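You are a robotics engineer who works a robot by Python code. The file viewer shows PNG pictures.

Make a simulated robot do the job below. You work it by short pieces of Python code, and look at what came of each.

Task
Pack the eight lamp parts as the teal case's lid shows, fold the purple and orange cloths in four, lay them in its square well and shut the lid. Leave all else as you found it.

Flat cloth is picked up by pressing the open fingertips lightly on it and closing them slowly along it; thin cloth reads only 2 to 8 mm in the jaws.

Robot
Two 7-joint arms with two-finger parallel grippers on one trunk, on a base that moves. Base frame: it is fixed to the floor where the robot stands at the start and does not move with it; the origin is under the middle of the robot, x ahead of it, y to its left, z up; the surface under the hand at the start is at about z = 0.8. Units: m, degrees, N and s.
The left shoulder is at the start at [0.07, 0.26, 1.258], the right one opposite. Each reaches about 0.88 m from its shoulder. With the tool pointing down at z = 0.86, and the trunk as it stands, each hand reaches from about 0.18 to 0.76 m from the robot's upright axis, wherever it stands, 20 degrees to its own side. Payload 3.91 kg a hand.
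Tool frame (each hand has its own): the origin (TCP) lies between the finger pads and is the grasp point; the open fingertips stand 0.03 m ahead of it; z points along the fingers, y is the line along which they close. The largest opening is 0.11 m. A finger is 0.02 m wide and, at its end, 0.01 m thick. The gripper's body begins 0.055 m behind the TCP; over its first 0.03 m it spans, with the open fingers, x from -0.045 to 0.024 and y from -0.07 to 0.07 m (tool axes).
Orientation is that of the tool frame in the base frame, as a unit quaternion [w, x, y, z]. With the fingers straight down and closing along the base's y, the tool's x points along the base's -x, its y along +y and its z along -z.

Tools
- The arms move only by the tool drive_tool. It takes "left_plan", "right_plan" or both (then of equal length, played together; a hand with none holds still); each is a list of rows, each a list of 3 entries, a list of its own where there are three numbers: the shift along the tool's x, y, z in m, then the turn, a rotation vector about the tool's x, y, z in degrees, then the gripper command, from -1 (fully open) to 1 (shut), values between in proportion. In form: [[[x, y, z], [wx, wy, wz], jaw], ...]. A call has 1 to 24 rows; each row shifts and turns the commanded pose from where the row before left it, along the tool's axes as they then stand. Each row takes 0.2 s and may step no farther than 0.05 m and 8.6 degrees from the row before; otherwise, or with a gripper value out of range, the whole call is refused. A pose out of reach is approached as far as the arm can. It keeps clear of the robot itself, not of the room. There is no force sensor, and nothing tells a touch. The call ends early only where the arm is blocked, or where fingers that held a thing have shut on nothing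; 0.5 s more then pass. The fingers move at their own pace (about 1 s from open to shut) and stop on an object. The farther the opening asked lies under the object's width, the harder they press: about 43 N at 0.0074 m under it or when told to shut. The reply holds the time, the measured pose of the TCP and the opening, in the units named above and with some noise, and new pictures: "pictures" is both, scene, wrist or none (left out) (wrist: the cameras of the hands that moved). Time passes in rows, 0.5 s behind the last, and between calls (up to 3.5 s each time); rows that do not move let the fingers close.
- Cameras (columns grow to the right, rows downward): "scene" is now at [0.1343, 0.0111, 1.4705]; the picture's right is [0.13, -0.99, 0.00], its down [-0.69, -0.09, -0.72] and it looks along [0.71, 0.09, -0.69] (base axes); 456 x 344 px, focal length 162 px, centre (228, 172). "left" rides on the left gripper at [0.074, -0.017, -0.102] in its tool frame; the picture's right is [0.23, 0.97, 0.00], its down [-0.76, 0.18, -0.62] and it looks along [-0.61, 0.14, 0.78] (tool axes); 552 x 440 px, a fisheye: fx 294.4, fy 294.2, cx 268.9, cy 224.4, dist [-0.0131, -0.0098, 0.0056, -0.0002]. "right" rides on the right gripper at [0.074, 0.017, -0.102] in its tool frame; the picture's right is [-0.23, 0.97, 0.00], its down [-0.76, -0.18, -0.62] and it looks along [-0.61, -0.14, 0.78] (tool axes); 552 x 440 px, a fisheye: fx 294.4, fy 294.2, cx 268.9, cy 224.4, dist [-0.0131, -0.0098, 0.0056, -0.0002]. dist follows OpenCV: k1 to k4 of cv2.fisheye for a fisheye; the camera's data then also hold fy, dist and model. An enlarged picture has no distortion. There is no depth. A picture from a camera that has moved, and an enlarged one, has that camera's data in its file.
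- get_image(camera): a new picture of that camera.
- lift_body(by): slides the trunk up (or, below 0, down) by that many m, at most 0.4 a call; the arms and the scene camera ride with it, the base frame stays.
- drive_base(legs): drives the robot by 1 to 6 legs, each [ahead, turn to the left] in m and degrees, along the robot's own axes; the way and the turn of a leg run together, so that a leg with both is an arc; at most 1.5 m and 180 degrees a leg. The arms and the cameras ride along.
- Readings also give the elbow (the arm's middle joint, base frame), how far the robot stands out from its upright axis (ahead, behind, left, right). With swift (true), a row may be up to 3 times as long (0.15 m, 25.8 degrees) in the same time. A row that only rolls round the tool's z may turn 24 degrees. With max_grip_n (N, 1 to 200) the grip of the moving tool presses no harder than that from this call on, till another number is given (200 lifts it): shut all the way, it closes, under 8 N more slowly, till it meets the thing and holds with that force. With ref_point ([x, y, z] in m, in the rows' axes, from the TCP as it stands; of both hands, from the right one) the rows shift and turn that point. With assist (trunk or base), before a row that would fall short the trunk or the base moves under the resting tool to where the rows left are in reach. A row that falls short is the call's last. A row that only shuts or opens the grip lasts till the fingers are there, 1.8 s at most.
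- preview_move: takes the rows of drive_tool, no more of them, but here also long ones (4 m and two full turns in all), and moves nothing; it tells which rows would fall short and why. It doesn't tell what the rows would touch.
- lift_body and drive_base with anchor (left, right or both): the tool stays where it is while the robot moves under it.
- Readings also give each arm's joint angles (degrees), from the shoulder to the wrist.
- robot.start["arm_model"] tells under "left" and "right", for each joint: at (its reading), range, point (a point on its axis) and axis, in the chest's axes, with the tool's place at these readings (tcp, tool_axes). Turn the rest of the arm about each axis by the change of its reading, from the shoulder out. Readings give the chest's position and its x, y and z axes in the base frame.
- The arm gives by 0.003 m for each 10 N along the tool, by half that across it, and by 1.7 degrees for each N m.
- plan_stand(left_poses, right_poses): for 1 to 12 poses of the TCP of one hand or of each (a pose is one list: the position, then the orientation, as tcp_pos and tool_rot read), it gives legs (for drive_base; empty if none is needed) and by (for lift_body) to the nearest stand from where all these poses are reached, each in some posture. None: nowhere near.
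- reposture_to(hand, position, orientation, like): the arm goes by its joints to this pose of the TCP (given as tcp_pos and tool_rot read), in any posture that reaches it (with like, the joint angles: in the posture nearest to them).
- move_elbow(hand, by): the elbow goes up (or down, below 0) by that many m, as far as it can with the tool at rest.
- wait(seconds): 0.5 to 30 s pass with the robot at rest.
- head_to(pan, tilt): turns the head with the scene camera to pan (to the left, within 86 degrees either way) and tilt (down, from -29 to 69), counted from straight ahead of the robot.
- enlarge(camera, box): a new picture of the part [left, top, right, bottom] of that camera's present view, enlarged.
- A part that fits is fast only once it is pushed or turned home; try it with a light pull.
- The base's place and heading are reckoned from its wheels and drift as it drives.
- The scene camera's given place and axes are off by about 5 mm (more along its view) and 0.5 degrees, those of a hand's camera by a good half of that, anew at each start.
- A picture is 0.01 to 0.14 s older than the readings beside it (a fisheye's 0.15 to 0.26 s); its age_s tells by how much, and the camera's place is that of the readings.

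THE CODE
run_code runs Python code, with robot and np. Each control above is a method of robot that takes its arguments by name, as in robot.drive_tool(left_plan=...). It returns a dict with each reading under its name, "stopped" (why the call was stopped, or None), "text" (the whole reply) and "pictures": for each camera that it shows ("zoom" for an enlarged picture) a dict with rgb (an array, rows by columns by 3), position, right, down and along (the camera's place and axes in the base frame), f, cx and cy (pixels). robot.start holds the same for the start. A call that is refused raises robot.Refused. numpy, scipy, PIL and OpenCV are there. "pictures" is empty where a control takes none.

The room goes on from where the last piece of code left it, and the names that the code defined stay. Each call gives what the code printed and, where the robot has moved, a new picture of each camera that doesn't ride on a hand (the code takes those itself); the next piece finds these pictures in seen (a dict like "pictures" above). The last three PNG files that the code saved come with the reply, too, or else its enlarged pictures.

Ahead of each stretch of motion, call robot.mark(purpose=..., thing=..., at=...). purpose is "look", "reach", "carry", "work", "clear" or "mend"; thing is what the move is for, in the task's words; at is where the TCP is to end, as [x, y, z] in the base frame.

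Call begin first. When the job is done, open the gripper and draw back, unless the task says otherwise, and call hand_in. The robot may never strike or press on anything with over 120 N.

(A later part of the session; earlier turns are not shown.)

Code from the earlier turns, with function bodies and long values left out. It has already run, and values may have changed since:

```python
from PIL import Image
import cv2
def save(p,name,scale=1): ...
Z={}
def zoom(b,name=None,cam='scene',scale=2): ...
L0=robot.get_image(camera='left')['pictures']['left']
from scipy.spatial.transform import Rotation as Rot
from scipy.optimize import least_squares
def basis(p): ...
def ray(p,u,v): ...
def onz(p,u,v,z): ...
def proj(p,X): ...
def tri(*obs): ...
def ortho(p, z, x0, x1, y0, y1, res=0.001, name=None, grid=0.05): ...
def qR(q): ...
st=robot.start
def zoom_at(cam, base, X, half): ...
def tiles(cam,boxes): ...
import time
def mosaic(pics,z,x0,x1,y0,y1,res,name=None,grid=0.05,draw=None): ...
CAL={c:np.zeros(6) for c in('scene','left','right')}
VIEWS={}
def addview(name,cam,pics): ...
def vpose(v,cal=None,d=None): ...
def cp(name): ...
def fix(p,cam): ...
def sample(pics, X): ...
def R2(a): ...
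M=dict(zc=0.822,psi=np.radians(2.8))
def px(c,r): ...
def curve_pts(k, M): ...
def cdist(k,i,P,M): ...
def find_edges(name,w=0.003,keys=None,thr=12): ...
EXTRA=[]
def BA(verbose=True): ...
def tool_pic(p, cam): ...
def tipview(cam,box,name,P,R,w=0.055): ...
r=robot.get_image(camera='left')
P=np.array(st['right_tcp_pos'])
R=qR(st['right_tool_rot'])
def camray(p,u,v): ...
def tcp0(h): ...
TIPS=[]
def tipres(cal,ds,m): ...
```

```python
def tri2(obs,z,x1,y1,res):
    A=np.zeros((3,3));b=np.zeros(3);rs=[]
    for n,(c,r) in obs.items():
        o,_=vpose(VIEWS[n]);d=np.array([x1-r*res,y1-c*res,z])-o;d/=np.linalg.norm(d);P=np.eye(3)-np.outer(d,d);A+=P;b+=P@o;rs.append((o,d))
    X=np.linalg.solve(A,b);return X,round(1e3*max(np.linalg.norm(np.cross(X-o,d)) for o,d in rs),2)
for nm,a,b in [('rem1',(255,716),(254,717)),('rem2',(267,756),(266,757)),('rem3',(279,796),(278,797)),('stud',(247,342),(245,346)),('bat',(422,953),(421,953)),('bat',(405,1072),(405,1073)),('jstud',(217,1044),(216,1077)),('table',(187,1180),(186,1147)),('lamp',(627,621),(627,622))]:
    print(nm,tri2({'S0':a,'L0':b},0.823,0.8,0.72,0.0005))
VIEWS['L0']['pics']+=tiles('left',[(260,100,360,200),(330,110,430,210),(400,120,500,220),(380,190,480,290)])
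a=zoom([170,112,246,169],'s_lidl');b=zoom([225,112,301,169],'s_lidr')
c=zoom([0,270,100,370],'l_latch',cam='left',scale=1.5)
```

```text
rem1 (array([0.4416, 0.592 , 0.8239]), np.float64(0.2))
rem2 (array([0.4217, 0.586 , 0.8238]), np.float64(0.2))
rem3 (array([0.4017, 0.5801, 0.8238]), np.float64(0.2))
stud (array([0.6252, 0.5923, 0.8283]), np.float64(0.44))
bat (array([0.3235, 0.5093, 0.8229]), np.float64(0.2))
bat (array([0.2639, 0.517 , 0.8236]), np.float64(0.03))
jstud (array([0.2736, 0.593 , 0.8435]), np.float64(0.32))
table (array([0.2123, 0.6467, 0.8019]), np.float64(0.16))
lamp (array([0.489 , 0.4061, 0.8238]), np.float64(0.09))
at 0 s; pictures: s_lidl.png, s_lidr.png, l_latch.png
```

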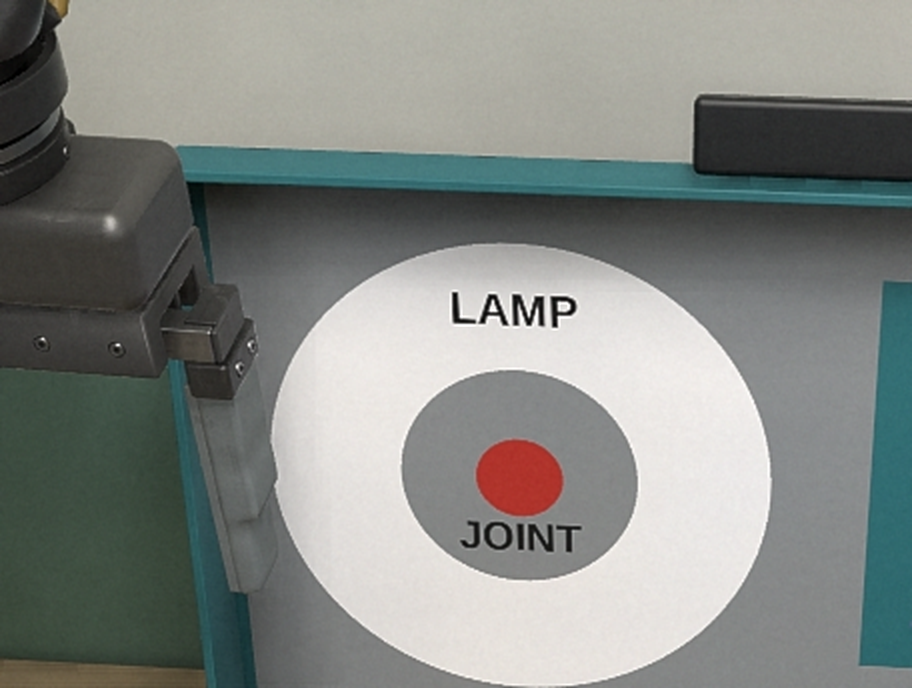

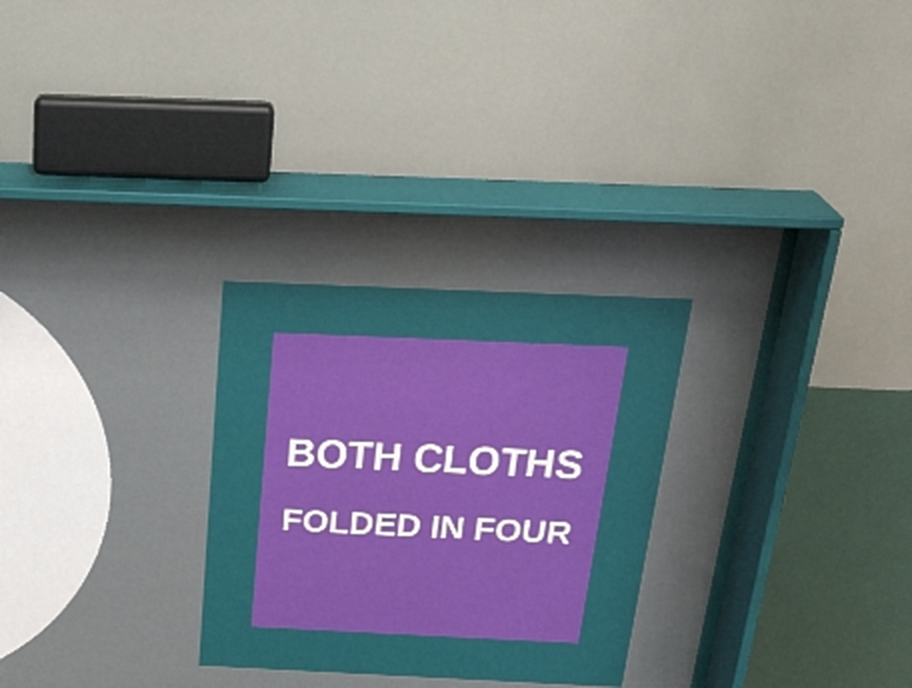

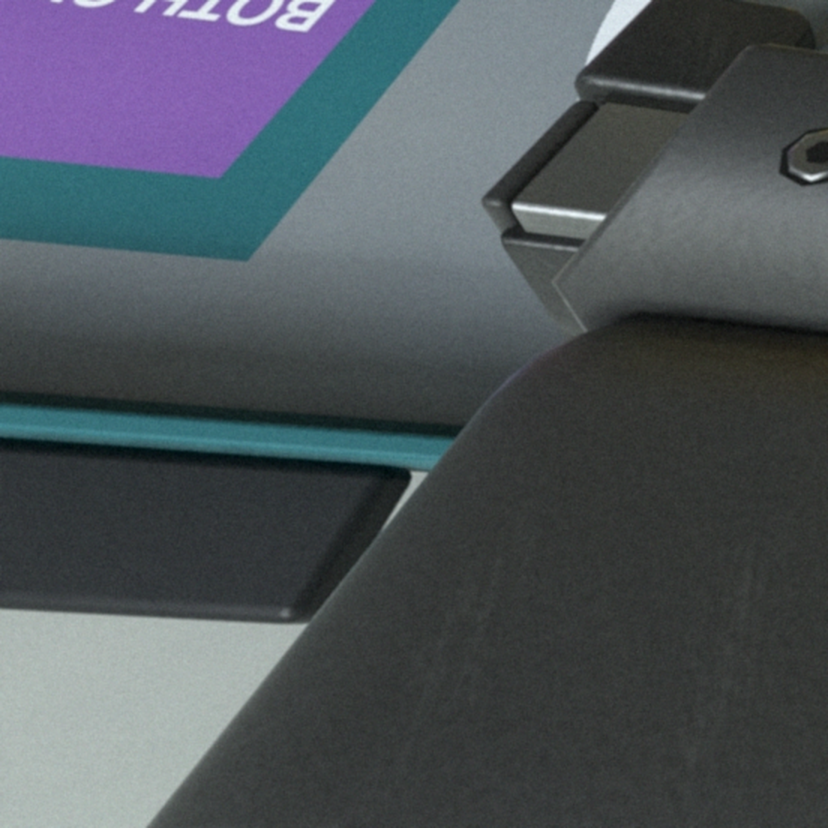

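```python
a=zoom([100,120,150,158],'s_corner',scale=1);b=zoom([430,290,500,360],'l_corner',cam='left',scale=1)
cx,cy,psi=M['bin_x'],M['bin_y'],M['psi']
def toC(P): P=np.array(P,float);q=P.copy();q[...,:2]=(P[...,:2]-[M['bin_x'],M['bin_y']])@R2(M['psi']);return q
def frC(q): q=np.array(q,float);P=q.copy();P[...,:2]=q[...,:2]@R2(M['psi']).T+[M['bin_x'],M['bin_y']];return P
def onplane(p,u,v,P0,n): o,d=ray(p,u,v);return o+d*((np.array(P0)-o)@n)/(d@n)
# case corners from the first scene mosaic (uncalibrated, z=0.82)
v=VIEWS['S0'];pos,B=vpose(v)
for c in [(117,141),(1028,96),(1057,757),(148,800)]:
    d=B.T@(v['B']@(np.r_[px(*c),0.82]-v['pos']));P=pos+d*(M['zc']-pos[2])/d[2];print(P,toC(P))
for c,c2 in [((360,160),(360,176)),((800,157),(800,173)),((800,157),(800,189)),((718,580),(718,588))]:
    d=B.T@(v['B']@(np.r_[px(*c),0.82]-v['pos']));P=pos+d*(M['zc']-pos[2])/d[2]
    d=B.T@(v['B']@(np.r_[px(*c2),0.82]-v['pos']));print('floor',(pos+d*(P[0]-pos[0])/d[0])[2])
q=fix(Z['s_lidr'],'scene');nb=np.r_[R2(psi)[:,1],0]
for uv in[(843,221),(814,191)]: print('lid',toC(onplane(q,uv[0]/2,uv[1]/2,frC([0,-0.3245,0]),nb)))
```

```text
[0.621  0.2725 0.8289] [0.1147 0.1139 0.8289]
[ 0.6436 -0.1758  0.8289] [ 0.1145 -0.335   0.8289]
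[ 0.3196 -0.1923  0.8289] [-0.21   -0.335   0.8289]
[0.2968 0.2564 0.8289] [-0.21    0.1143  0.8289]
floor 0.8180586329027338
floor 0.8181176546196588
floor 0.8069740560972305
floor 0.8193032892634486
lid [ 0.1761 -0.3245  1.1624]
lid [ 0.2094 -0.3245  1.1542]
at 0 s; pictures: s_corner.png, l_corner.png
```

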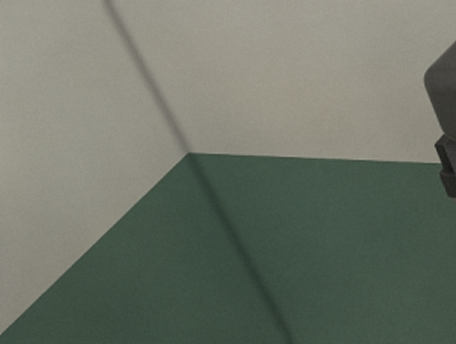

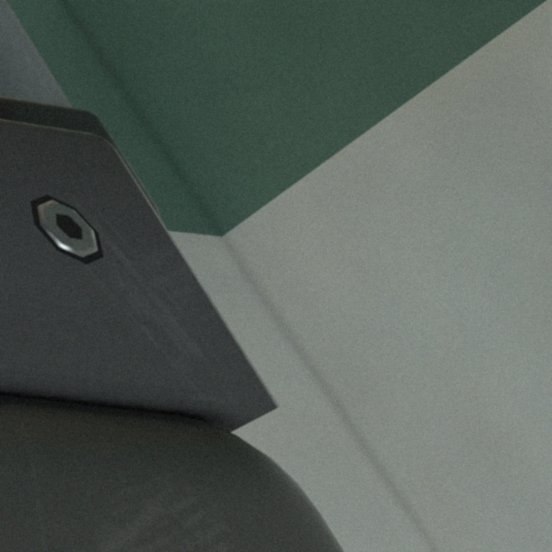

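```python
X,e=tri((fix(Z['s_corner'],'scene'),189,153),(fix(Z['l_corner'],'left'),224,236));print('corner',X,toC(X),e,'table corner',toC([0.2123,0.6467,0.802]))
for uv in[(843,221),(814,191)]: print('lid',toC(onplane(q,uv[0]/2,uv[1]/2,frC([0,-0.335,0]),nb)))
AM=st['arm_model']
def fk(h,qd,chest=None):
    am=AM[h];R=np.eye(3);t=np.zeros(3);pts=[]
    for i in range(7):
        p=np.array(am['point'][i]);a=np.array(am['axis'][i]);a=a/np.linalg.norm(a)
        pts.append(R@p+t)
        Ri=Rot.from_rotvec(a*np.radians(qd[i]-am['at'][i])).as_matrix()
        t=R@(p-Ri@p)+t;R=R@Ri
    return np.array(pts),R@np.array(am['tcp'])+t,R@np.array(am['tool_axes']).T
for h in AM:
    pts,tcp,R=fk(h,AM[h]['at']);print(np.linalg.norm(np.diff(np.r_[pts,[tcp]],axis=0),axis=1))
def ik(h,P,R,q0,chest=np.array([0,0,1.258]),hd=0,w=1e-4,elb=None):
    Rb=Rot.from_euler('z',hd,degrees=True).as_matrix();Pc=Rb.T@(np.array(P)-chest);Rc=Rb.T@R
    rg=np.array(AM[h]['range']);q0=np.clip(q0,rg[:,0]+1.01,rg[:,1]-1.01)
    def f(q):
        pts,tcp,Rt=fk(h,q);r=[tcp-Pc,0.2*Rot.from_matrix(Rt@Rc.T).as_rotvec(),w*np.radians(q-q0)]
        if elb is not None: r.append([0.05*(pts[3][2]+chest[2]-elb)])
        return np.concatenate(r)
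    s=least_squares(f,q0,bounds=(rg[:,0]+1,rg[:,1]-1));pts,tcp,Rt=fk(h,s.x)
    return s.x,np.linalg.norm(f(s.x)[:6]),pts@Rb.T+chest
def down(yaw,tilt=0,roll=0):
    # yaw 0: tool x = -base x. tilt>0: fingers point away from the camera's side (forward at yaw 0); roll about tool x
    return (Rot.from_euler('z',yaw,degrees=True)*Rot.from_matrix(np.diag([-1.,1,-1]))*Rot.from_euler('y',-tilt,degrees=True)*Rot.from_euler('x',roll,degrees=True)).as_matrix()
print(down(0,20))
def path_ik(h,P0,R0,P1,R1,q,n=12,**k):
    rv=Rot.from_matrix(R0.T@R1).as_rotvec()
    for i in range(1,n+1):
        q,e,pts=ik(h,P0+(np.array(P1)-P0)*i/n,R0@Rot.from_rotvec(rv*i/n).as_matrix(),q,**k)
    return q,e,pts
q0=np.array(st['left_joint angles']);P0=np.array(st['left_tcp_pos'])
for nm,P,R in [('lamp',[.489,.478,.835],down(0)),('joint',[.274,.593,.835],down(0)),('joint',[.274,.593,.835],down(60)),('joint',[.274,.593,.835],down(70,25)),('rem',[.421,.586,.835],down(16.6)),('rem',[.421,.586,.835],down(106.6,20)),('foot',[.625,.592,.835],down(45)),('foot',[.625,.592,.835],down(45,20)),('pole',[.707,.38,.85],down(-87)),('clw',[.3725,-.151,.85],down(3))]:
    q,e,pts=path_ik('left',P0,down(0),P,R,q0);print(nm,np.round(q),'err %.4f'%e,'elbow',pts[3],'wrist',pts[4],pts[5])
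```

```text
corner [0.8037 0.6799 1.0062] [0.3178 0.5115 1.0062] [0.00012832112263864252, 0.00012832112263890414] table corner [-0.2746  0.5084  0.802 ]
lid [ 0.2052 -0.335   1.1462]
lid [ 0.2402 -0.335   1.1376]
[0.0723 0.1135 0.2667 0.2342 0.0775 0.055  0.135 ]
[0.0724 0.1135 0.2667 0.2341 0.0775 0.055  0.135 ]
[[-0.9397  0.      0.342 ]
 [ 0.      1.      0.    ]
 [-0.342   0.     -0.9397]]
lamp [  88.   55. -123.   87.  -56.    1.  123.] err 0.0000 elbow [0.3098 0.5532 1.2333] wrist [0.4885 0.4772 1.1025] [0.489  0.4781 1.025 ]
joint [ 102.   91. -138.  106.  -55.  -10.  102.] err 0.0000 elbow [0.0901 0.6388 1.2387] wrist [0.2768 0.6057 1.1014] [0.2739 0.5931 1.025 ]
joint [ 54.  90. -91. 106. -54.  -9. 163.] err 0.0000 elbow [0.0919 0.6388 1.2412] wrist [0.2768 0.6054 1.1014] [0.274  0.5931 1.025 ]
joint [-28.  62.  16. 117. -83. -53. 171.] err 0.0060 elbow [0.0144 0.5977 1.0933] wrist [0.2445 0.5594 1.073 ] [0.2418 0.5219 1.0053]
rem [  91.   68. -129.   86.  -52.    3.  125.] err 0.0000 elbow [0.2328 0.6026 1.242 ] wrist [0.4197 0.5819 1.1024] [0.421  0.5861 1.025 ]
rem [  19.   16.   42.   90.  -54. -114.  112.] err 0.0000 elbow [0.2066 0.3816 0.9254] wrist [0.3663 0.5389 0.993 ] [0.4395 0.5237 1.0135]
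foot [  76.   29. -146.   15.  -42.   50.  153.] err 0.0118 elbow [0.3917 0.4299 1.1502] wrist [0.59   0.5286 1.0743] [0.6102 0.5861 1.0265]
foot [  82.   43. -123.   50.  -45.    2.  151.] err 0.0000 elbow [0.3573 0.5013 1.2007] wrist [0.5598 0.5253 1.0857] [0.579  0.5461 1.0135]
pole [  80.   11. -146.   18.  -48.   46.   36.] err 0.0132 elbow [0.4348 0.3131 1.1682] wrist [0.6559 0.3323 1.0936] [0.6892 0.3791 1.0417]
clw [ 67. -22. -92.  62. -83. -18. 171.] err 0.0320 elbow [0.3818 0.0896 1.125 ] wrist [ 0.4286 -0.1383  1.0985] [ 0.4003 -0.1454  1.0268]
at 0 s; pictures: none, as the robot has not moved
```

```python
def clear_wall(pts):
    b=toC(pts)[:,1];return min(0.5115-b[3]-0.085,0.5115-b[4]-0.055,0.5115-b[5]-0.055)
def scan(h,P,R,lift=0,n=60,seed=0,hd=0,xy=(0,0)):
    rng=np.random.default_rng(seed);rg=np.array(AM[h]['range']);o=[]
    for i in range(n):
        q,e,pts=ik(h,P,R,rng.uniform(rg[:,0],rg[:,1]),chest=np.array([xy[0],xy[1],1.258+lift]),hd=hd,w=1e-5)
        if e<2e-4:o.append((q,pts))
    return o
def show(nm,P,R,lift=0,top=3):
    o=scan('left',P,R,lift,n=50);rg=np.array(AM['left']['range'])
    up=[t for t in o if t[0][2]<-40 and t[0][4]<0 and t[0][0]>30];dn=[t for t in o if not any(t is u for u in up)]
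    print(nm,'lift',lift,len(up),len(dn))
    for lst,lab in((up,' up'),(dn,' other')):
        for q,pts in sorted(lst,key=lambda t:-clear_wall(t[1])+0.01*toC(t[1])[3,1])[:top-1]: print(lab,np.round(q),'clr %.3f'%clear_wall(pts),'elbow',pts[3].round(3))
t0=time.time()
for lift in(0,0.15):
    show('joint v',[.274,.593,.835],down(30),lift)
    show('joint tilt',[.274,.593,.835],down(75,30),lift)
    show('joint roll',[.274,.593,.835],down(0,0,-20),lift)
    show('rem',[.421,.586,.835],down(16.6),lift)
print(time.time()-t0,down(0,0,-20))
```

```text
joint v lift 0 7 15
 up [ 38.  90. -76. 106. -54.  -9. 133.] clr -0.080 elbow [0.092 0.639 1.242]
 up [ 40.  90. -77. 106. -54.  -9. 133.] clr -0.080 elbow [0.092 0.639 1.242]
 other [-65. 130. -29. 109.   9.  -2. 155.] clr 0.002 elbow [0.293 0.558 1.333]
 other [110.  43. 146. 108.  20.  -3. 159.] clr 0.002 elbow [0.326 0.533 1.322]
joint tilt lift 0 2 15
 up [  74.   82. -120.  120.  -60.  -51. -159.] clr -0.070 elbow [0.139 0.632 1.222]
 up [  43.   83.  -85.  119.  -65.  -52. -160.] clr -0.072 elbow [0.122 0.633 1.206]
 other [  42.   -5.   83.  119.   80.  -56. -106.] clr 0.095 elbow [0.329 0.255 0.981]
 other [  40.   -5.   80.  118.   83.  -56. -105.] clr 0.095 elbow [0.319 0.257 0.971]
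joint roll lift 0 9 19
 up [ 101.   80. -146.  115.  -58.  -33.  122.] clr -0.069 elbow [0.153 0.63  1.248]
 up [  93.   82. -137.  115.  -60.  -34.  121.] clr -0.070 elbow [0.145 0.632 1.24 ]
 other [ 61.   1.  98. 114.  74. -37. 163.] clr 0.070 elbow [0.397 0.299 1.07 ]
 other [ 64.   2. 102. 114.  70. -36. 162.] clr 0.070 elbow [0.405 0.302 1.085]
rem lift 0 14 11
 up [ 100.   64. -146.   87.  -44.    7.  130.] clr -0.027 elbow [0.25  0.594 1.265]
 up [ 100.   64. -146.   87.  -44.    7.  130.] clr -0.027 elbow [0.25  0.594 1.265]
 other [  72.   10.   98.   79.   81.  -16. -162.] clr 0.019 elbow [0.418 0.357 1.141]
 other [  77.   11.  106.   81.   75.  -11. -165.] clr 0.019 elbow [0.424 0.362 1.167]
joint v lift 0.15 7 22
 up [  63.   70. -133.   85.  -21.   -5.  136.] clr -0.045 elbow [0.193 0.609 1.321]
 up [  54.   72. -119.   85.  -26.   -6.  132.] clr -0.050 elbow [0.174 0.612 1.313]
 other [  4.   7.  54.  86.  15. -94. -40.] clr 0.005 elbow [0.112 0.33  1.037]
 other [  7.  11.  45.  79.  62. -93. -78.] clr 0.005 elbow [0.135 0.352 1.046]
joint tilt lift 0.15 5 31
 up [  53.   66. -124.   95.  -27.  -49. -170.] clr -0.030 elbow [0.202 0.594 1.286]
 up [  52.   66. -122.   95.  -27.  -49. -171.] clr -0.031 elbow [0.198 0.595 1.285]
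 other [ 26. -13.  87.  95.  28. -50. -45.] clr 0.095 elbow [0.236 0.206 1.071]
 other [ 27. -13.  89.  96.  27. -49. -47.] clr 0.095 elbow [0.242 0.206 1.074]
joint roll lift 0.15 10 23
 up [  69.   61. -146.   93.  -27.  -30.  122.] clr -0.015 elbow [0.248 0.582 1.313]
 up [  69.   61. -146.   93.  -27.  -30.  122.] clr -0.015 elbow [0.248 0.582 1.313]
 other [  28.   -6.   78.   89.   56.  -52. -138.] clr 0.070 elbow [0.251 0.251 1.075]
 other [  28.   -6.   78.   89.   56.  -52. -138.] clr 0.070 elbow [0.251 0.251 1.074]
rem lift 0.15 12 14
 up [  72.   51. -144.   64.  -22.   13.  135.] clr 0.019 elbow [0.301 0.543 1.304]
 up [  68.   53. -134.   63.  -28.   11.  129.] clr 0.019 elbow [0.289 0.549 1.297]
 other [  42.   12.   69.   48.   70.  -53. -113.] clr 0.019 elbow [0.322 0.365 1.144]
 other [ 19.  14.  38.  63.  27. -86. -50.] clr 0.019 elbow [0.214 0.368 1.074]
52.12679100036621 [[-1.      0.      0.    ]
 [ 0.      0.9397  0.342 ]
 [ 0.      0.342  -0.9397]]
at 0 s; pictures: none, as the robot has not moved
```

```python
def rod(a,t):
    K=np.array([[0,-a[2],a[1]],[a[2],0,-a[0]],[-a[1],a[0],0]]);return np.eye(3)+np.sin(t)*K+(1-np.cos(t))*K@K
KIN={h:(np.array(AM[h]['point']),np.array(AM[h]['axis'])/np.linalg.norm(AM[h]['axis'],axis=1)[:,None],np.array(AM[h]['at']),np.array(AM[h]['tcp']),Rot.from_matrix(np.array(AM[h]['tool_axes']).T).as_matrix(),np.array(AM[h]['range'])) for h in AM}
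def fkj(h,q):
    p0,a0,at,tcp0_,R0,rg=KIN[h];R=np.eye(3);t=np.zeros(3);pts=np.zeros((7,3));ax=np.zeros((7,3))
    for i in range(7):
        pts[i]=R@p0[i]+t;ax[i]=R@a0[i];Ri=rod(a0[i],np.radians(q[i]-at[i]));t=R@(p0[i]-Ri@p0[i])+t;R=R@Ri
    tcp=R@tcp0_+t
    return pts,tcp,R@R0,np.r_[np.cross(ax,tcp-pts).T,ax.T]
def ik2(h,P,R,q,stand=(0,0,0,0),it=25):
    Rb=rod([0,0,1],np.radians(stand[2]));ch=np.array([stand[0],stand[1],1.258+stand[3]]);Pc=Rb.T@(np.array(P)-ch);Rc=Rb.T@R
    rg=KIN[h][5];q=np.array(q,float);W=np.array([1,1,1,.2,.2,.2])
    for k in range(it):
        pts,tcp,Rt,J=fkj(h,q);e=np.r_[Pc-tcp,Rot.from_matrix(Rc@Rt.T).as_rotvec()]*W
        if np.linalg.norm(e)<1e-4:break
        J=J*W[:,None];free=np.ones(7)
        for _ in range(3):
            Jf=J*free;dq=np.degrees(Jf.T@np.linalg.solve(Jf@Jf.T+1e-4*np.eye(6),e))
            bad=((q+dq<rg[:,0]+2)|(q+dq>rg[:,1]-2))&(free>0)
            if not bad.any():break
            free[bad]=0
        q=q+dq*min(1,15/max(abs(dq).max(),1e-9))
    return q,np.linalg.norm(e),pts@Rb.T+ch
def pik(h,P0,R0,P1,R1,q,stand,n=8):
    rv=Rot.from_matrix(R0.T@R1).as_rotvec()
    for i in range(1,n+1): q,e,pts=ik2(h,np.array(P0)+(np.array(P1)-P0)*i/n,R0@Rot.from_rotvec(rv*i/n).as_matrix(),q,stand)
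    return q,e,pts
t0=time.time()
T=[('pole',[.707,.38,.85],down(-87)),('polew',[.329,.164,.855],down(-87)),('joint',[.274,.593,.835],down(20)),('jointT',[.274,.593,.835],down(10,0,-20)),('rem',[.421,.586,.835],down(16.6)),('foot',[.625,.592,.835],down(10,0,-15)),('remw',[.37,-.097,.85],down(3))]
for hd in(-25,-35,-45):
  for lift in(-0.1,0):
    stand=(0,0,hd,lift);q=np.array(st['left_joint angles'])
    for k in range(1,7): q,e,pts=ik2('left',P0,down(0),q,(0,0,hd*k/6,lift*k/6))
    print('hd',hd,'lift',lift,np.round(q),round(e,4))
    for nm,P,R in T:
        q1,e,pts=pik('left',P0,down(0),P,R,q,stand);print('   ',nm,np.round(q1),'e %.3f clr %.3f'%(e,clear_wall(pts)),pts[3].round(2))
print(time.time()-t0)
```

```text
hd -25 lift -0.1 [ 158.   57. -142.  113.  -81.   30.  159.] 0.0379
    pole [ 112.   61. -144.   70.  -60.   21.   38.] e 0.000 clr 0.163 [0.49 0.42 1.21]
    polew [ 108.   41. -142.  139.  -50.   -2.  113.] e 0.086 clr 0.287 [0.54 0.29 1.23]
    joint [ 157.   80. -142.  140.  -81.   35.  182.] e 0.418 clr 0.056 [0.38 0.52 1.23]
    jointT [ 157.   84. -142.  132.  -81.   30.  178.] e 0.446 clr 0.047 [0.37 0.53 1.2 ]
    rem [ 52. 115. -91. 102. -52.   8. 121.] e 0.000 clr -0.007 [0.23 0.57 1.24]
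    foot [ 114.   78. -144.   61.  -70.    5.  109.] e 0.000 clr 0.072 [0.42 0.5  1.18]
    remw [ 69.  26. -78. 105. -80.  -2. 167.] e 0.141 clr 0.390 [0.53 0.19 1.04]
hd -25 lift 0 [ 148.   63. -144.  116.  -81.   21.  158.] 0.0
    pole [  95.   57. -144.   64.  -44.   22.   43.] e 0.000 clr 0.188 [0.5  0.39 1.25]
    polew [  88.   37. -144.  139.  -46.  -34.  113.] e 0.037 clr 0.311 [0.55 0.27 1.22]
    joint [  81.  128. -129.  105.  -44.   -6.  108.] e 0.000 clr -0.021 [0.11 0.58 1.27]
    jointT [  40.  108. -120.  116.  -22.  -29.  122.] e 0.000 clr -0.002 [0.27 0.57 1.32]
    rem [  56.  105. -110.   94.  -36.    5.  122.] e 0.000 clr -0.003 [0.28 0.57 1.29]
    foot [  89.   71. -144.   56.  -48.   15.  120.] e 0.000 clr 0.072 [0.45 0.46 1.23]
    remw [ 25.  22. -47. 112. -81. -53. 158.] e 0.114 clr 0.330 [0.38 0.24 0.94]
hd -35 lift -0.1 [ 148.   69. -134.  116.  -80.   24.  169.] 0.1623
    pole [-40. 108.   2.  79. -54.  21.  40.] e 0.000 clr 0.169 [0.49 0.41 1.23]
    polew [  95.   69. -126.  138.  -64.    0.  102.] e 0.112 clr 0.217 [0.53 0.36 1.15]
    joint [ 148.   88. -134.  135.  -80.   41.  199.] e 0.507 clr 0.115 [0.45 0.46 1.17]
    jointT [ 148.   83. -134.  138.  -80.   47.  201.] e 0.509 clr 0.130 [0.46 0.45 1.2 ]
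    rem [  85.  131. -103.   96.  -72.    2.  107.] e 0.000 clr 0.012 [0.2  0.55 1.17]
    foot [ 24.  98. -60.  65. -65.   7. 109.] e 0.000 clr 0.072 [0.43 0.48 1.19]
    remw [ 41.  44. -50. 127. -80. -20. 169.] e 0.151 clr 0.324 [0.51 0.26 0.95]
hd -35 lift 0 [ 144.   77. -138.  119.  -82.   14.  164.] 0.106
    pole [ 100.   75. -144.   70.  -48.   17.   38.] e 0.000 clr 0.179 [0.51 0.4  1.25]
    polew [  80.   55. -143.  143.  -44.  -44.  107.] e 0.036 clr 0.293 [0.56 0.29 1.2 ]
    joint [  80.  140. -134.  100.  -39.   -0.  102.] e 0.000 clr 0.004 [0.13 0.54 1.28]
    jointT [ 144.   88. -152.  131.  -82.   13.  180.] e 0.454 clr 0.115 [0.45 0.46 1.26]
    rem [  61.  114. -129.   92.  -25.    9.  121.] e 0.000 clr 0.019 [0.31 0.54 1.3 ]
    foot [ 17.  87. -61.  55. -56.   7. 108.] e 0.000 clr 0.072 [0.45 0.47 1.22]
    remw [ 19.  32. -42. 120. -80. -49. 164.] e 0.112 clr 0.325 [0.42 0.25 0.95]
hd -45 lift -0.1 [ 156.   69. -143.  120.  -81.   29.  166.] 0.2374
    pole [ 39. 101. -66.  78. -66.  14.  30.] e 0.000 clr 0.164 [0.49 0.41 1.2 ]
    polew [ 123.  108. -144.  130.  -80.    8.   73.] e 0.151 clr 0.133 [0.44 0.44 1.08]
    joint [ 156.   85. -143.  125.  -81.   49.  201.] e 0.611 clr 0.212 [0.53 0.37 1.2 ]
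    jointT [ 156.   82. -143.  128.  -81.   54.  203.] e 0.607 clr 0.218 [0.53 0.36 1.21]
    rem [ 156.   83. -143.  127.  -81.   35.  198.] e 0.559 clr 0.217 [0.53 0.36 1.21]
    foot [ 156.   72. -143.  139.  -81.   27.  196.] e 0.554 clr 0.249 [0.54 0.33 1.27]
    remw [ 28.  52. -36. 125. -81. -13. 166.] e 0.163 clr 0.341 [0.53 0.24 0.95]
hd -45 lift 0 [ 147.   87. -138.  123.  -80.   12.  172.] 0.2124
    pole [ 105.   94. -139.   70.  -57.   10.   28.] e 0.000 clr 0.177 [0.5  0.4  1.23]
    polew [-32.  73. -14. 129. -60. -23.  73.] e 0.102 clr 0.161 [0.46 0.42 1.14]
    joint [ 147.   87. -149.  127.  -80.   29.  195.] e 0.578 clr 0.210 [0.53 0.37 1.28]
    jointT [ 147.   82. -149.  127.  -80.   32.  178.] e 0.590 clr 0.225 [0.54 0.36 1.3 ]
    rem [ 147.   88. -150.  129.  -80.   12.  181.] e 0.517 clr 0.205 [0.53 0.38 1.27]
    foot [  81.   99. -143.   57.  -41.   16.  116.] e 0.000 clr 0.072 [0.47 0.43 1.24]
    remw [ 33.  54. -87. 137. -25. -68. 168.] e 0.112 clr 0.336 [0.53 0.24 1.05]
1.5437958240509033
at 0 s; pictures: none, as the robot has not moved
```

```python
def ik2(h,P,R,q,stand=(0,0,0,0),it=30):
    Rb=rod([0,0,1],np.radians(stand[2]));ch=np.array([stand[0],stand[1],1.258+stand[3]]);Pc=Rb.T@(np.array(P)-ch);Rc=Rb.T@R
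    rg=KIN[h][5];q=np.array(q,float);W=np.array([1,1,1,.2,.2,.2])
    for k in range(it):
        pts,tcp,Rt,J=fkj(h,q);e=np.r_[Pc-tcp,Rot.from_matrix(Rc@Rt.T).as_rotvec()]*W
        if np.linalg.norm(e)<1e-4:break
        J=J*W[:,None];free=np.ones(7)
        for _ in range(4):
            Jf=J*free;dq=np.degrees(Jf.T@np.linalg.solve(Jf@Jf.T+2e-4*np.eye(6),e))
            bad=(((q<=rg[:,0]+2.01)&(dq<0))|((q>=rg[:,1]-2.01)&(dq>0)))&(free>0)
            if not bad.any():break
            free[bad]=0
        q=np.clip(q+dq*min(1,10/max(abs(dq).max(),1e-9)),rg[:,0]+2,rg[:,1]-2)
    return q,np.linalg.norm(e),pts@Rb.T+ch
a=mosaic(cp('S0'),0.828,0.59,0.75,0.27,0.49,0.0002,'m_s',grid=0.02)
b=mosaic(cp('L0'),0.828,0.59,0.75,0.27,0.49,0.0002,'m_l',grid=0.02)
```

```text
at 0 s; pictures: m_s.png, m_l.png
```

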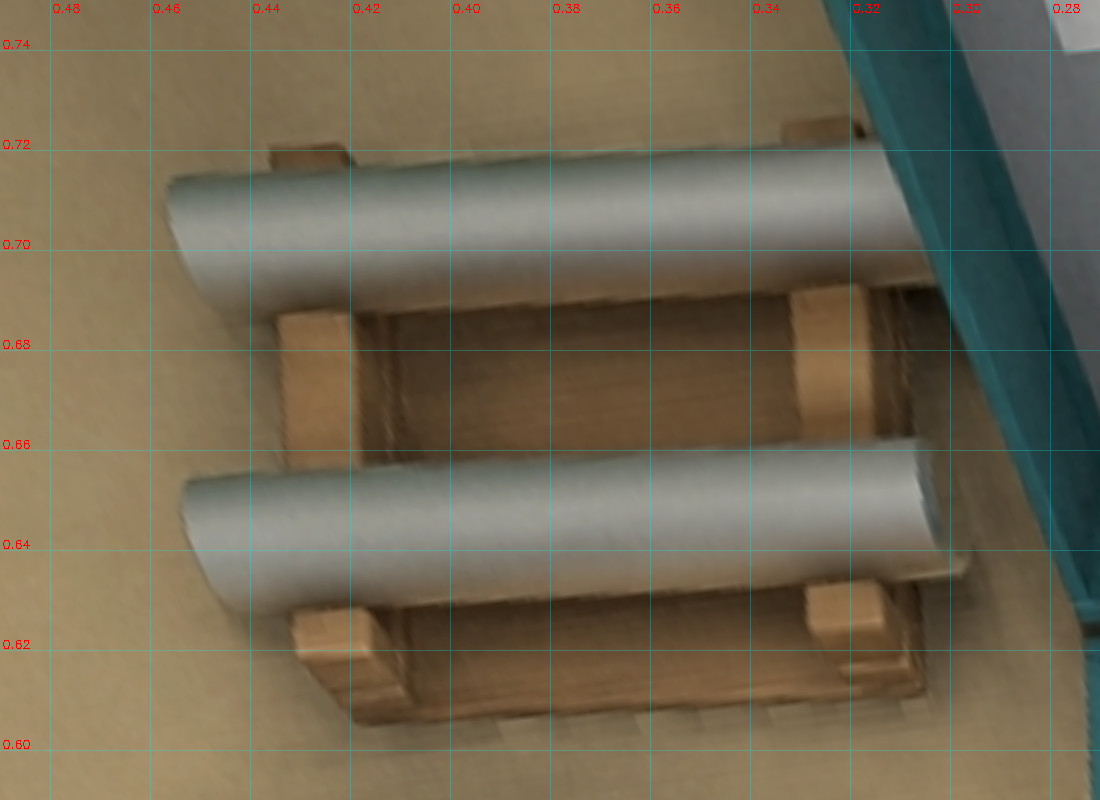

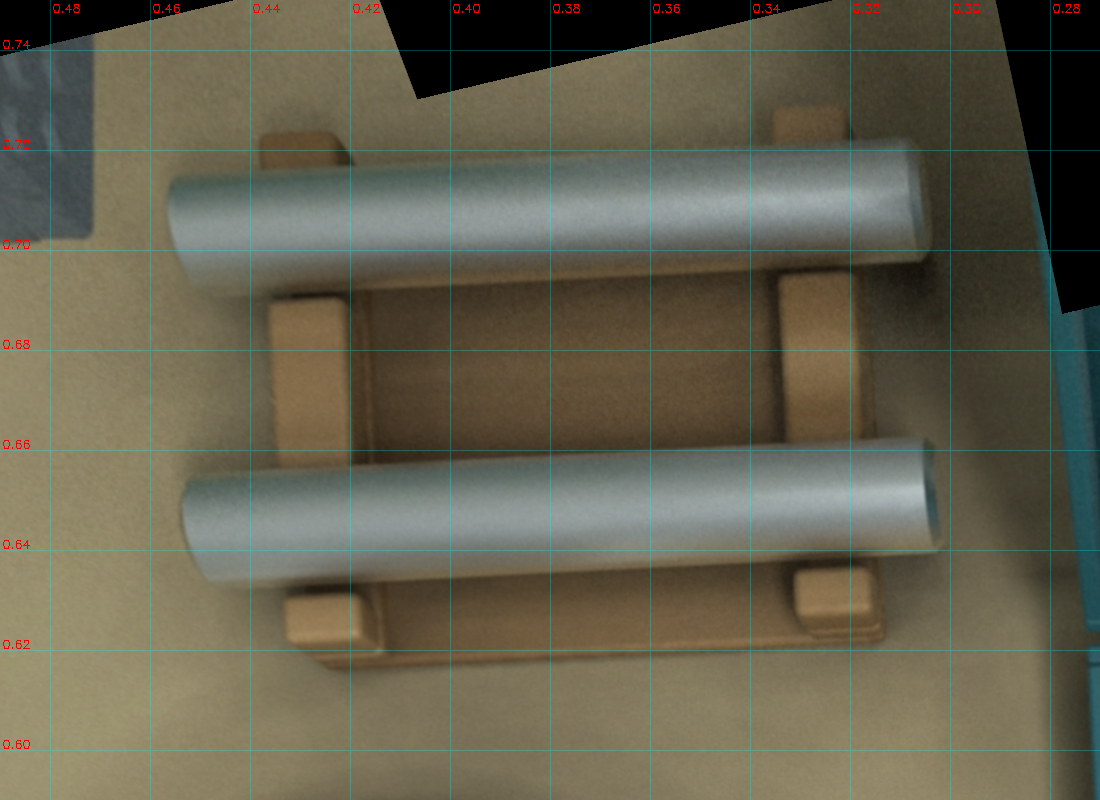

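```python
from scipy.spatial.transform import Slerp
def Rq(R): x,y,z,w=Rot.from_matrix(R).as_quat();return [w,x,y,z]
def jw(w): return float(np.clip(1-2*w/0.11,-1,1))
CMD={h:[*tcp0(h),-1.0] for h in('left','right')}
CMD['left'][1]=down(0);CMD['right'][1]=KIN['right'][4].copy()
LAST=dict(st);STAND=[0,0,0,0]
def make_path(P,R,j,wps,blend=0.03):
    # wps: (P,R,jaw,step) ; returns poses for rows, corners rounded, soft start and end
    nodes=[(np.array(P,float),R)]+[(np.array(w[0],float),w[1]) for w in wps]
    Ps=[];Rs=[];Js=[];St=[]
    for k,w in enumerate(wps):
        (A,Ra),(B,Rb)=nodes[k],nodes[k+1];rv=Rot.from_matrix(Ra.T@Rb).as_rotvec()
        n=max(2,int(max(np.linalg.norm(B-A)/0.001,np.degrees(np.linalg.norm(rv))/0.2)))
        s=np.arange(1 if k else 0,n+1)/n
        Ps.append(A+(B-A)*s[:,None]);Rs.append((Rot.from_matrix(Ra)*Rot.from_rotvec(s[:,None]*rv)).as_quat());Js+=[w[2]]*len(s);St+=[w[3]]*len(s)
    Ps=np.concatenate(Ps);Q=np.concatenate(Rs);St=np.array(St)
    for i in range(1,len(Q)):
        if Q[i]@Q[i-1]<0:Q[i]*=-1
    m=min(int(blend/0.001),len(Ps)-2)
    if m>1 and len(wps)>1:
        def sm(A):
            E=np.r_[2*A[0]-A[m:0:-1],A,2*A[-1]-A[-2:-m-2:-1]];k=np.ones(2*m+1)/(2*m+1)
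            k=np.hanning(2*m+1);k/=k.sum()
            return np.stack([np.convolve(E[:,i],k,'valid') for i in range(A.shape[1])],1)
        Ps=sm(Ps);Q=sm(Q)
    RR=Rot.from_quat(Q)
    dp=np.linalg.norm(np.diff(Ps,axis=0),axis=1);da=np.degrees((RR[:-1].inv()*RR[1:]).magnitude())
    c=np.r_[0,np.cumsum(np.maximum(dp/St[1:],da/8.0)+1e-9)]
    return Ps,RR,Js,c
def poses(hand,wps,blend=0.03,n=None):
    Ps,RR,Js,c=make_path(*CMD[hand],wps,blend)
    N=max(1,int(np.ceil(c[-1]-1e-6)));e=1 if N>=4 else 0
    n=n or N+e
    w=np.ones(n)
    if n>=5: w[0]=w[-1]=0.5
    t=np.cumsum(w)/w.sum()*c[-1];f=np.interp(t,c,np.arange(len(c)));o=[]
    for x in f:
        i=min(int(x),len(c)-2);a=x-i
        o.append((Ps[i]*(1-a)+Ps[i+1]*a,(RR[i]*Rot.from_rotvec(a*(RR[i].inv()*RR[i+1]).as_rotvec())).as_matrix(),Js[i+1]))
    return o
def rows_of(hand,ps):
    P,R,_=CMD[hand];rows=[]
    for P1,R1,j in ps:
        rows.append([[float(t) for t in R.T@(P1-P)],[float(t) for t in Rot.from_matrix(R.T@R1).as_rotvec(degrees=True)],float(j)]);P,R=P1,R1
    return rows
LIDANG=105.5
def boxd(q,lo,hi): return np.linalg.norm(np.maximum(0,np.maximum(np.array(lo)-q,q-np.array(hi))),axis=-1)
def env_clear(pts,P,R):
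    sp=[(pts[2]+(pts[3]-pts[2])*t,0.07) for t in(0.3,0.65)]+[(pts[3],0.085)]+[(pts[3]+(pts[4]-pts[3])*t,0.052) for t in(.4,.7,1)]+[(pts[5],0.055),(pts[6],0.05)]
    sp+=[(P+R@np.array([x,y,z]),0.005) for x in(-.04,.022) for y in(-.062,0,.062) for z in(-.06,-.10)]+[(P+R@np.array([.082,0,-.112]),0.04)]
    X=toC(np.array([s[0] for s in sp]));r=np.array([s[1] for s in sp])
    a=np.radians(LIDANG);d=X-[0.117,0,0.829];u=-d[:,0]*np.cos(a)+d[:,2]*np.sin(a);w=d[:,0]*np.sin(a)+d[:,2]*np.cos(a)
    q=np.c_[u,X[:,1],w]
    lid=np.minimum(boxd(q,[0,-.335,0],[.329,.114,.037]),boxd(q,[.32,-.145,.01],[.355,-.075,.03]))-r
    return dict(lid=lid.min(),lwall=(0.5115-X[:,1]-r).min(),bwall=(0.318-X[:,0]-r).min(),table=(X[:,2]-0.83-r).min())
def check(hand,ps,stand=None,q=None,every=False):
    q=np.array(LAST[hand+'_joint angles']) if q is None else q;mn={};em=0
    for P,R,j in ps:
        q,e,pts=ik2(hand,P,R,q,stand or STAND);c=env_clear(pts,P,R);em=max(em,e)
        if every: print(P.round(3),q.round(),round(e,4),pts[3].round(2),{k:round(v,3) for k,v in c.items()})
        for k in c: mn[k]=min(mn.get(k,9),c[k])
    print(hand,len(ps),'rows; ikerr %.4f'%em,'q',q.round(),'elbow',pts[3].round(3),{k:round(float(v),3) for k,v in mn.items()});return q
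def preview(hand,ps):
    r=robot.preview_move(**{hand+'_plan':rows_of(hand,ps)[:24]});print(r['text'])
def note(r,hands=('left','right')):
    LAST.update({k:v for k,v in r.items() if k!='pictures'})
    STAND[:]=[*r['chest position'][:2],np.degrees(np.arctan2(r['chest axes'][0][1],r['chest axes'][0][0])),r['chest position'][2]-1.258]
    for h in hands:
        P=np.array(r[h+'_tcp_pos']);R=qR(r[h+'_tool_rot'])
        print(h,'tcp',P,'off mm',((P-CMD[h][0])*1e3).round(1),'deg',Rot.from_matrix(R@CMD[h][1].T).as_rotvec(degrees=True).round(2),'w',r[h+'_grip_width'],'q',r[h+'_joint angles'],'elbow',r[h+'_elbow'])
    print('t',r['t'],'stopped:',r['stopped'],'out',r['stands out'],'stand',np.round(STAND,4))
def run(pl,**kw):
    # pl: {hand: poses}
    n=max(len(p) for p in pl.values())
    pl={h:list(p)+[p[-1]]*(n-len(p)) for h,p in pl.items()}
    for i in range(0,n,24):
        r=robot.drive_tool(**{h+'_plan':rows_of(h,p[i:i+24]) for h,p in pl.items()},**kw)
        for h,p in pl.items(): CMD[h]=list(p[i:i+24][-1])
        if r['stopped']: print(r['text']);break
    note(r,list(pl));return r
def go(hand,wps,blend=0.03,**kw): return run({hand:poses(hand,wps,blend)},**kw)
def hold(hand,j,n=1): return [(CMD[hand][0],CMD[hand][1],j)]*n
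YAW=np.degrees(M['psi'])
pf=np.array([0.7098,0.383,0.843])
wps=[([.63,.375,1.02],down(-50,12),-1,.045),([.708,.385,.89],down(YAW-90,28),-1,.04)]
ps=poses('left',wps);ps2=[(pf+[0,0,.047*(1-t)],down(YAW-90,28*(1-t)),0) for t in(.25,.5,.75,1)]
for lift in(0,-0.06,-0.12):
    q=np.array(st['left_joint angles']);q,_,_=ik2('left',*CMD['left'][:2],q,(0,0,0,lift))
    q=check('left',ps,(0,0,0,lift),q);check('left',ps2,(0,0,0,lift),q)
preview('left',ps+ps2)
```

```text
left 13 rows; ikerr 0.0079 q [  75.   18. -145.    6.  -14.   78.   56.] elbow [0.419 0.378 1.166] {'lid': 0.074, 'lwall': 0.103, 'bwall': 0.044, 'table': 0.08}
left 4 rows; ikerr 0.0185 q [  80.   12. -145.   21.  -46.   45.   38.] elbow [0.431 0.301 1.149] {'lid': 0.014, 'lwall': 0.135, 'bwall': 0.042, 'table': 0.068}
left 13 rows; ikerr 0.0014 q [  86.   20. -145.   17.  -28.   76.   46.] elbow [0.428 0.374 1.146] {'lid': 0.074, 'lwall': 0.107, 'bwall': 0.044, 'table': 0.08}
left 4 rows; ikerr 0.0111 q [  84.   10. -145.   16.  -57.   50.   29.] elbow [0.441 0.326 1.157] {'lid': 0.013, 'lwall': 0.135, 'bwall': 0.042, 'table': 0.068}
left 13 rows; ikerr 0.0015 q [  94.   21. -145.   23.  -38.   75.   40.] elbow [0.429 0.382 1.138] {'lid': 0.074, 'lwall': 0.115, 'bwall': 0.044, 'table': 0.08}
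left 4 rows; ikerr 0.0074 q [  91.   11. -145.   20.  -63.   50.   25.] elbow [0.444 0.326 1.134] {'lid': 0.006, 'lwall': 0.135, 'bwall': 0.042, 'table': 0.068}
left hand would fall short: row 13, 14, 15, 16, 17 (row 13: joint 3 at its end (1 is at the shoulder); short by 0.008 m and 2.0 degrees; another posture of the arm reaches the last pose; with assist the robot looks for a place from which the rows are in reach)
at 0 s; pictures: scene
```

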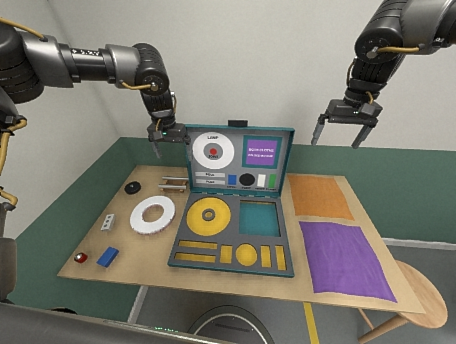

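```python
def grasp_tcp(c,R,over,tz=None): return np.array(c)-R[:,2]*((tz or M['tz'])-over)
Rg=down(YAW-90,0,-15);print(Rg)
cf=np.array([0.7098,0.383,0.8214]);pf=grasp_tcp(cf,Rg,0.005);print(pf)
Rl=down(YAW-90,27,-10)
wps=[([.62,.37,1.02],down(-48,12,-5),-1,.045),([.697,.385,.895],Rl,-1,.04)]
ps=poses('left',wps)
sv=list(CMD['left']);CMD['left']=list(ps[-1]);ps2=poses('left',[(pf-Rg[:,2]*0.03,Rg,jw(.036),.02),(pf,Rg,jw(.036),.015)],blend=0.01);CMD['left']=sv
q=check('left',ps);check('left',ps2,q=q)
preview('left',ps+ps2)
print('cam',ps[-1][0]+Rl@[.074,-.017,-.102])
```

```text
[[-0.0508  0.9647  0.2585]
 [ 0.9987  0.049   0.0131]
 [-0.      0.2588 -0.9659]]
[0.7042 0.3827 0.8424]
left 13 rows; ikerr 0.0001 q [  89.   32. -138.   46.  -19.   46.   51.] elbow [0.402 0.441 1.229] {'lid': 0.078, 'lwall': 0.09, 'bwall': 0.066, 'table': 0.086}
left 7 rows; ikerr 0.0000 q [  89.   22. -145.   51.  -30.   19.   51.] elbow [0.427 0.384 1.226] {'lid': 0.052, 'lwall': 0.13, 'bwall': 0.065, 'table': 0.049}
every row is in reach
cam [0.657  0.4933 0.9483]
at 0 s; pictures: scene
```

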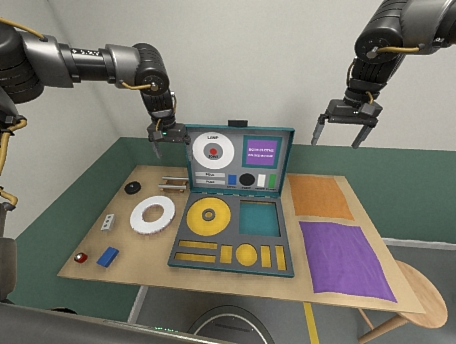

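```python
Rl=down(YAW-90,27,-8)
wps=[([.62,.37,1.02],down(-48,12,-5),-1,.045),([.703,.385,.892],Rl,-1,.04)]
ps=poses('left',wps);check('left',ps)
t=robot.preview_move(left_plan=rows_of('left',ps))['text'];print(t)
if 'every row' in t:
    robot.mark(purpose='reach',thing='pole',at=[float(x) for x in pf])
    r=run({'left':ps})
    L1=robot.get_image(camera='left')['pictures']['left'];save(L1,'l1.png',2)
    print((L1['position']-CMD['left'][0])@CMD['left'][1],basis(L1)@CMD['left'][1])
    zoom([170,140,400,320],'z1',cam='left')
```

```text
left 13 rows; ikerr 0.0001 q [  87.   28. -139.   38.  -19.   52.   51.] elbow [0.41  0.422 1.215] {'lid': 0.078, 'lwall': 0.091, 'bwall': 0.058, 'table': 0.084}
every row is in reach
left tcp [0.7028 0.3848 0.8914] off mm [-0.2 -0.2 -0.6] deg [-0.07 -0.04 -0.24] w 0.11 q [84.8, 27.8, -131.7, 34.1, -29.7, 51.7, 41.2] elbow [0.412, 0.416, 1.206]
t 3.1 stopped: None out [0.77, 0.28, 0.53, 0.44] stand [-0.0001  0.0002  0.0057  0.    ]
[ 0.0745 -0.0167 -0.1019] [[ 0.2231  0.9748 -0.002 ]
 [-0.7604  0.1728 -0.6261]
 [-0.61    0.1413  0.7797]]
at 3 s; pictures: scene, l1.png, z1.png
```

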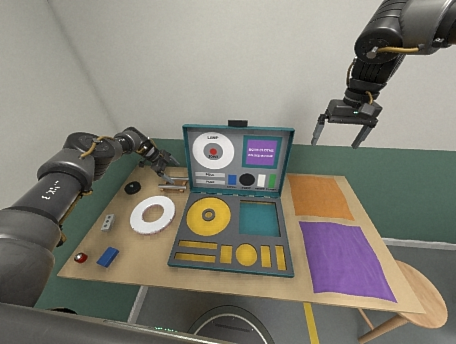

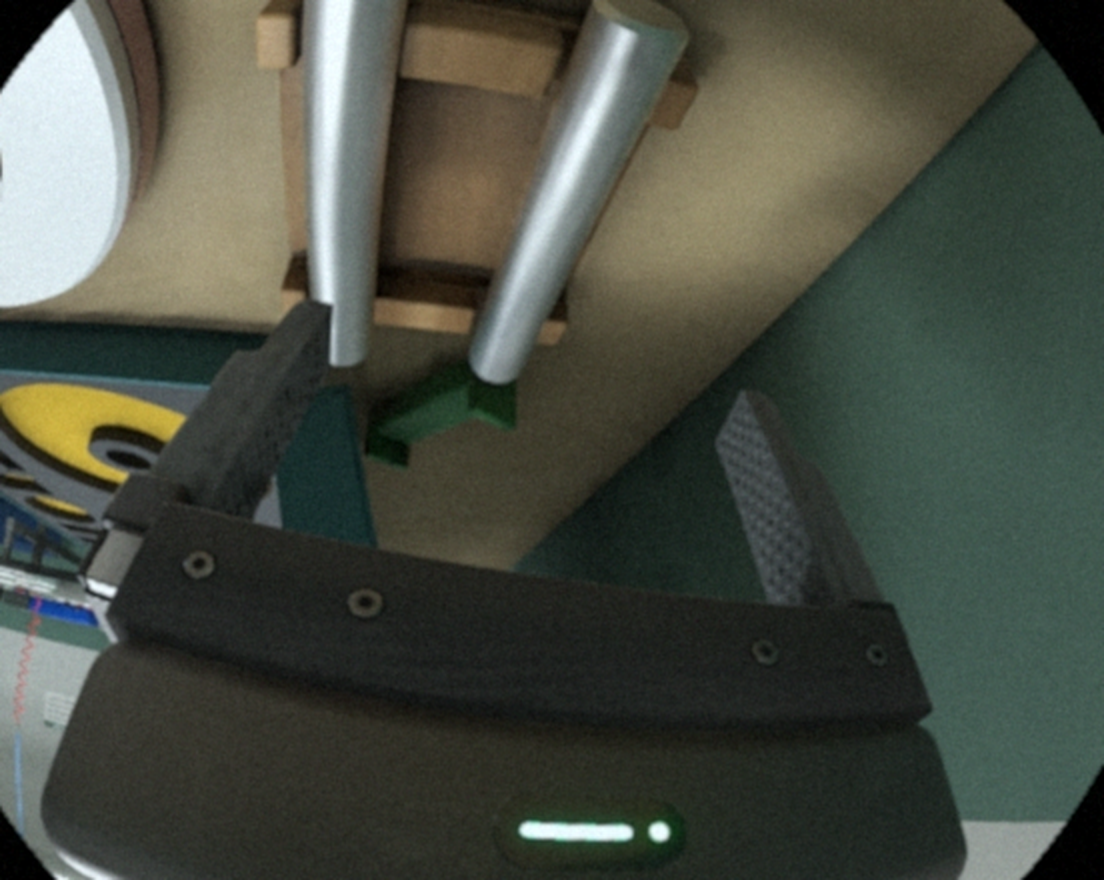

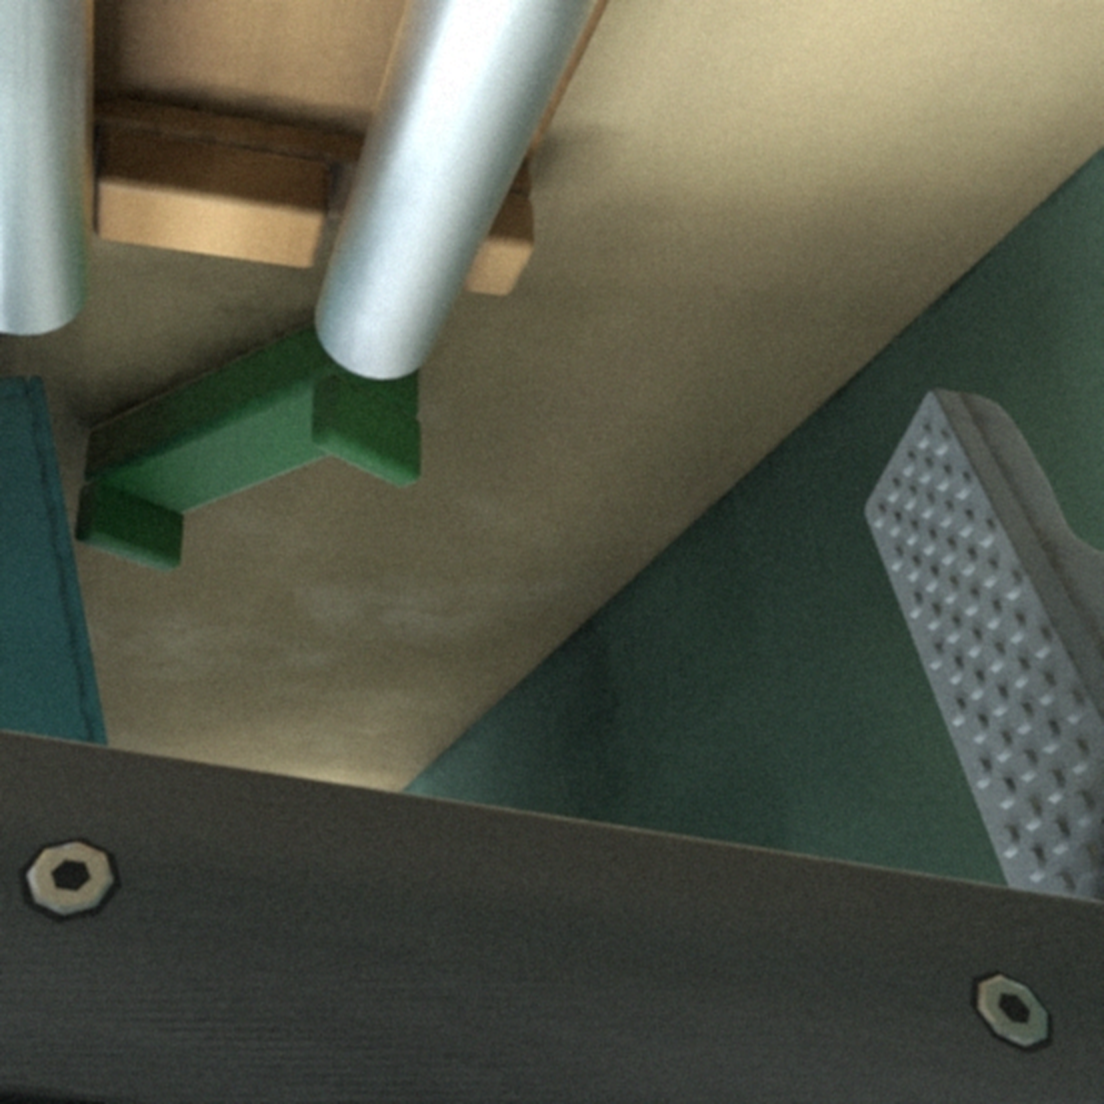

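```python
addview('L1','left',tiles('left',[(175,160,270,255),(130,0,230,100),(130,90,230,190),(250,0,350,100),(215,100,315,200),(0,150,100,250),(60,150,160,250)]))
save(VIEWS['L1']['pics'][0],'z1.png',2)
Image.fromarray((255*(np.array(Image.open('z1.png'))/255.)**0.6).astype(np.uint8)).save('z1.png')
mosaic(cp('L1'),0.802,0.6,0.82,0.08,0.32,0.00025,'m_l',grid=0.02)
mosaic(cp('L1'),0.8212,0.59,0.75,0.27,0.49,0.0002,'m_s',grid=0.02)
print(vpose(VIEWS['L1'])[0])
```

```text
[0.6647 0.4991 0.9445]
at 3 s; pictures: z1.png, m_l.png, m_s.png
```

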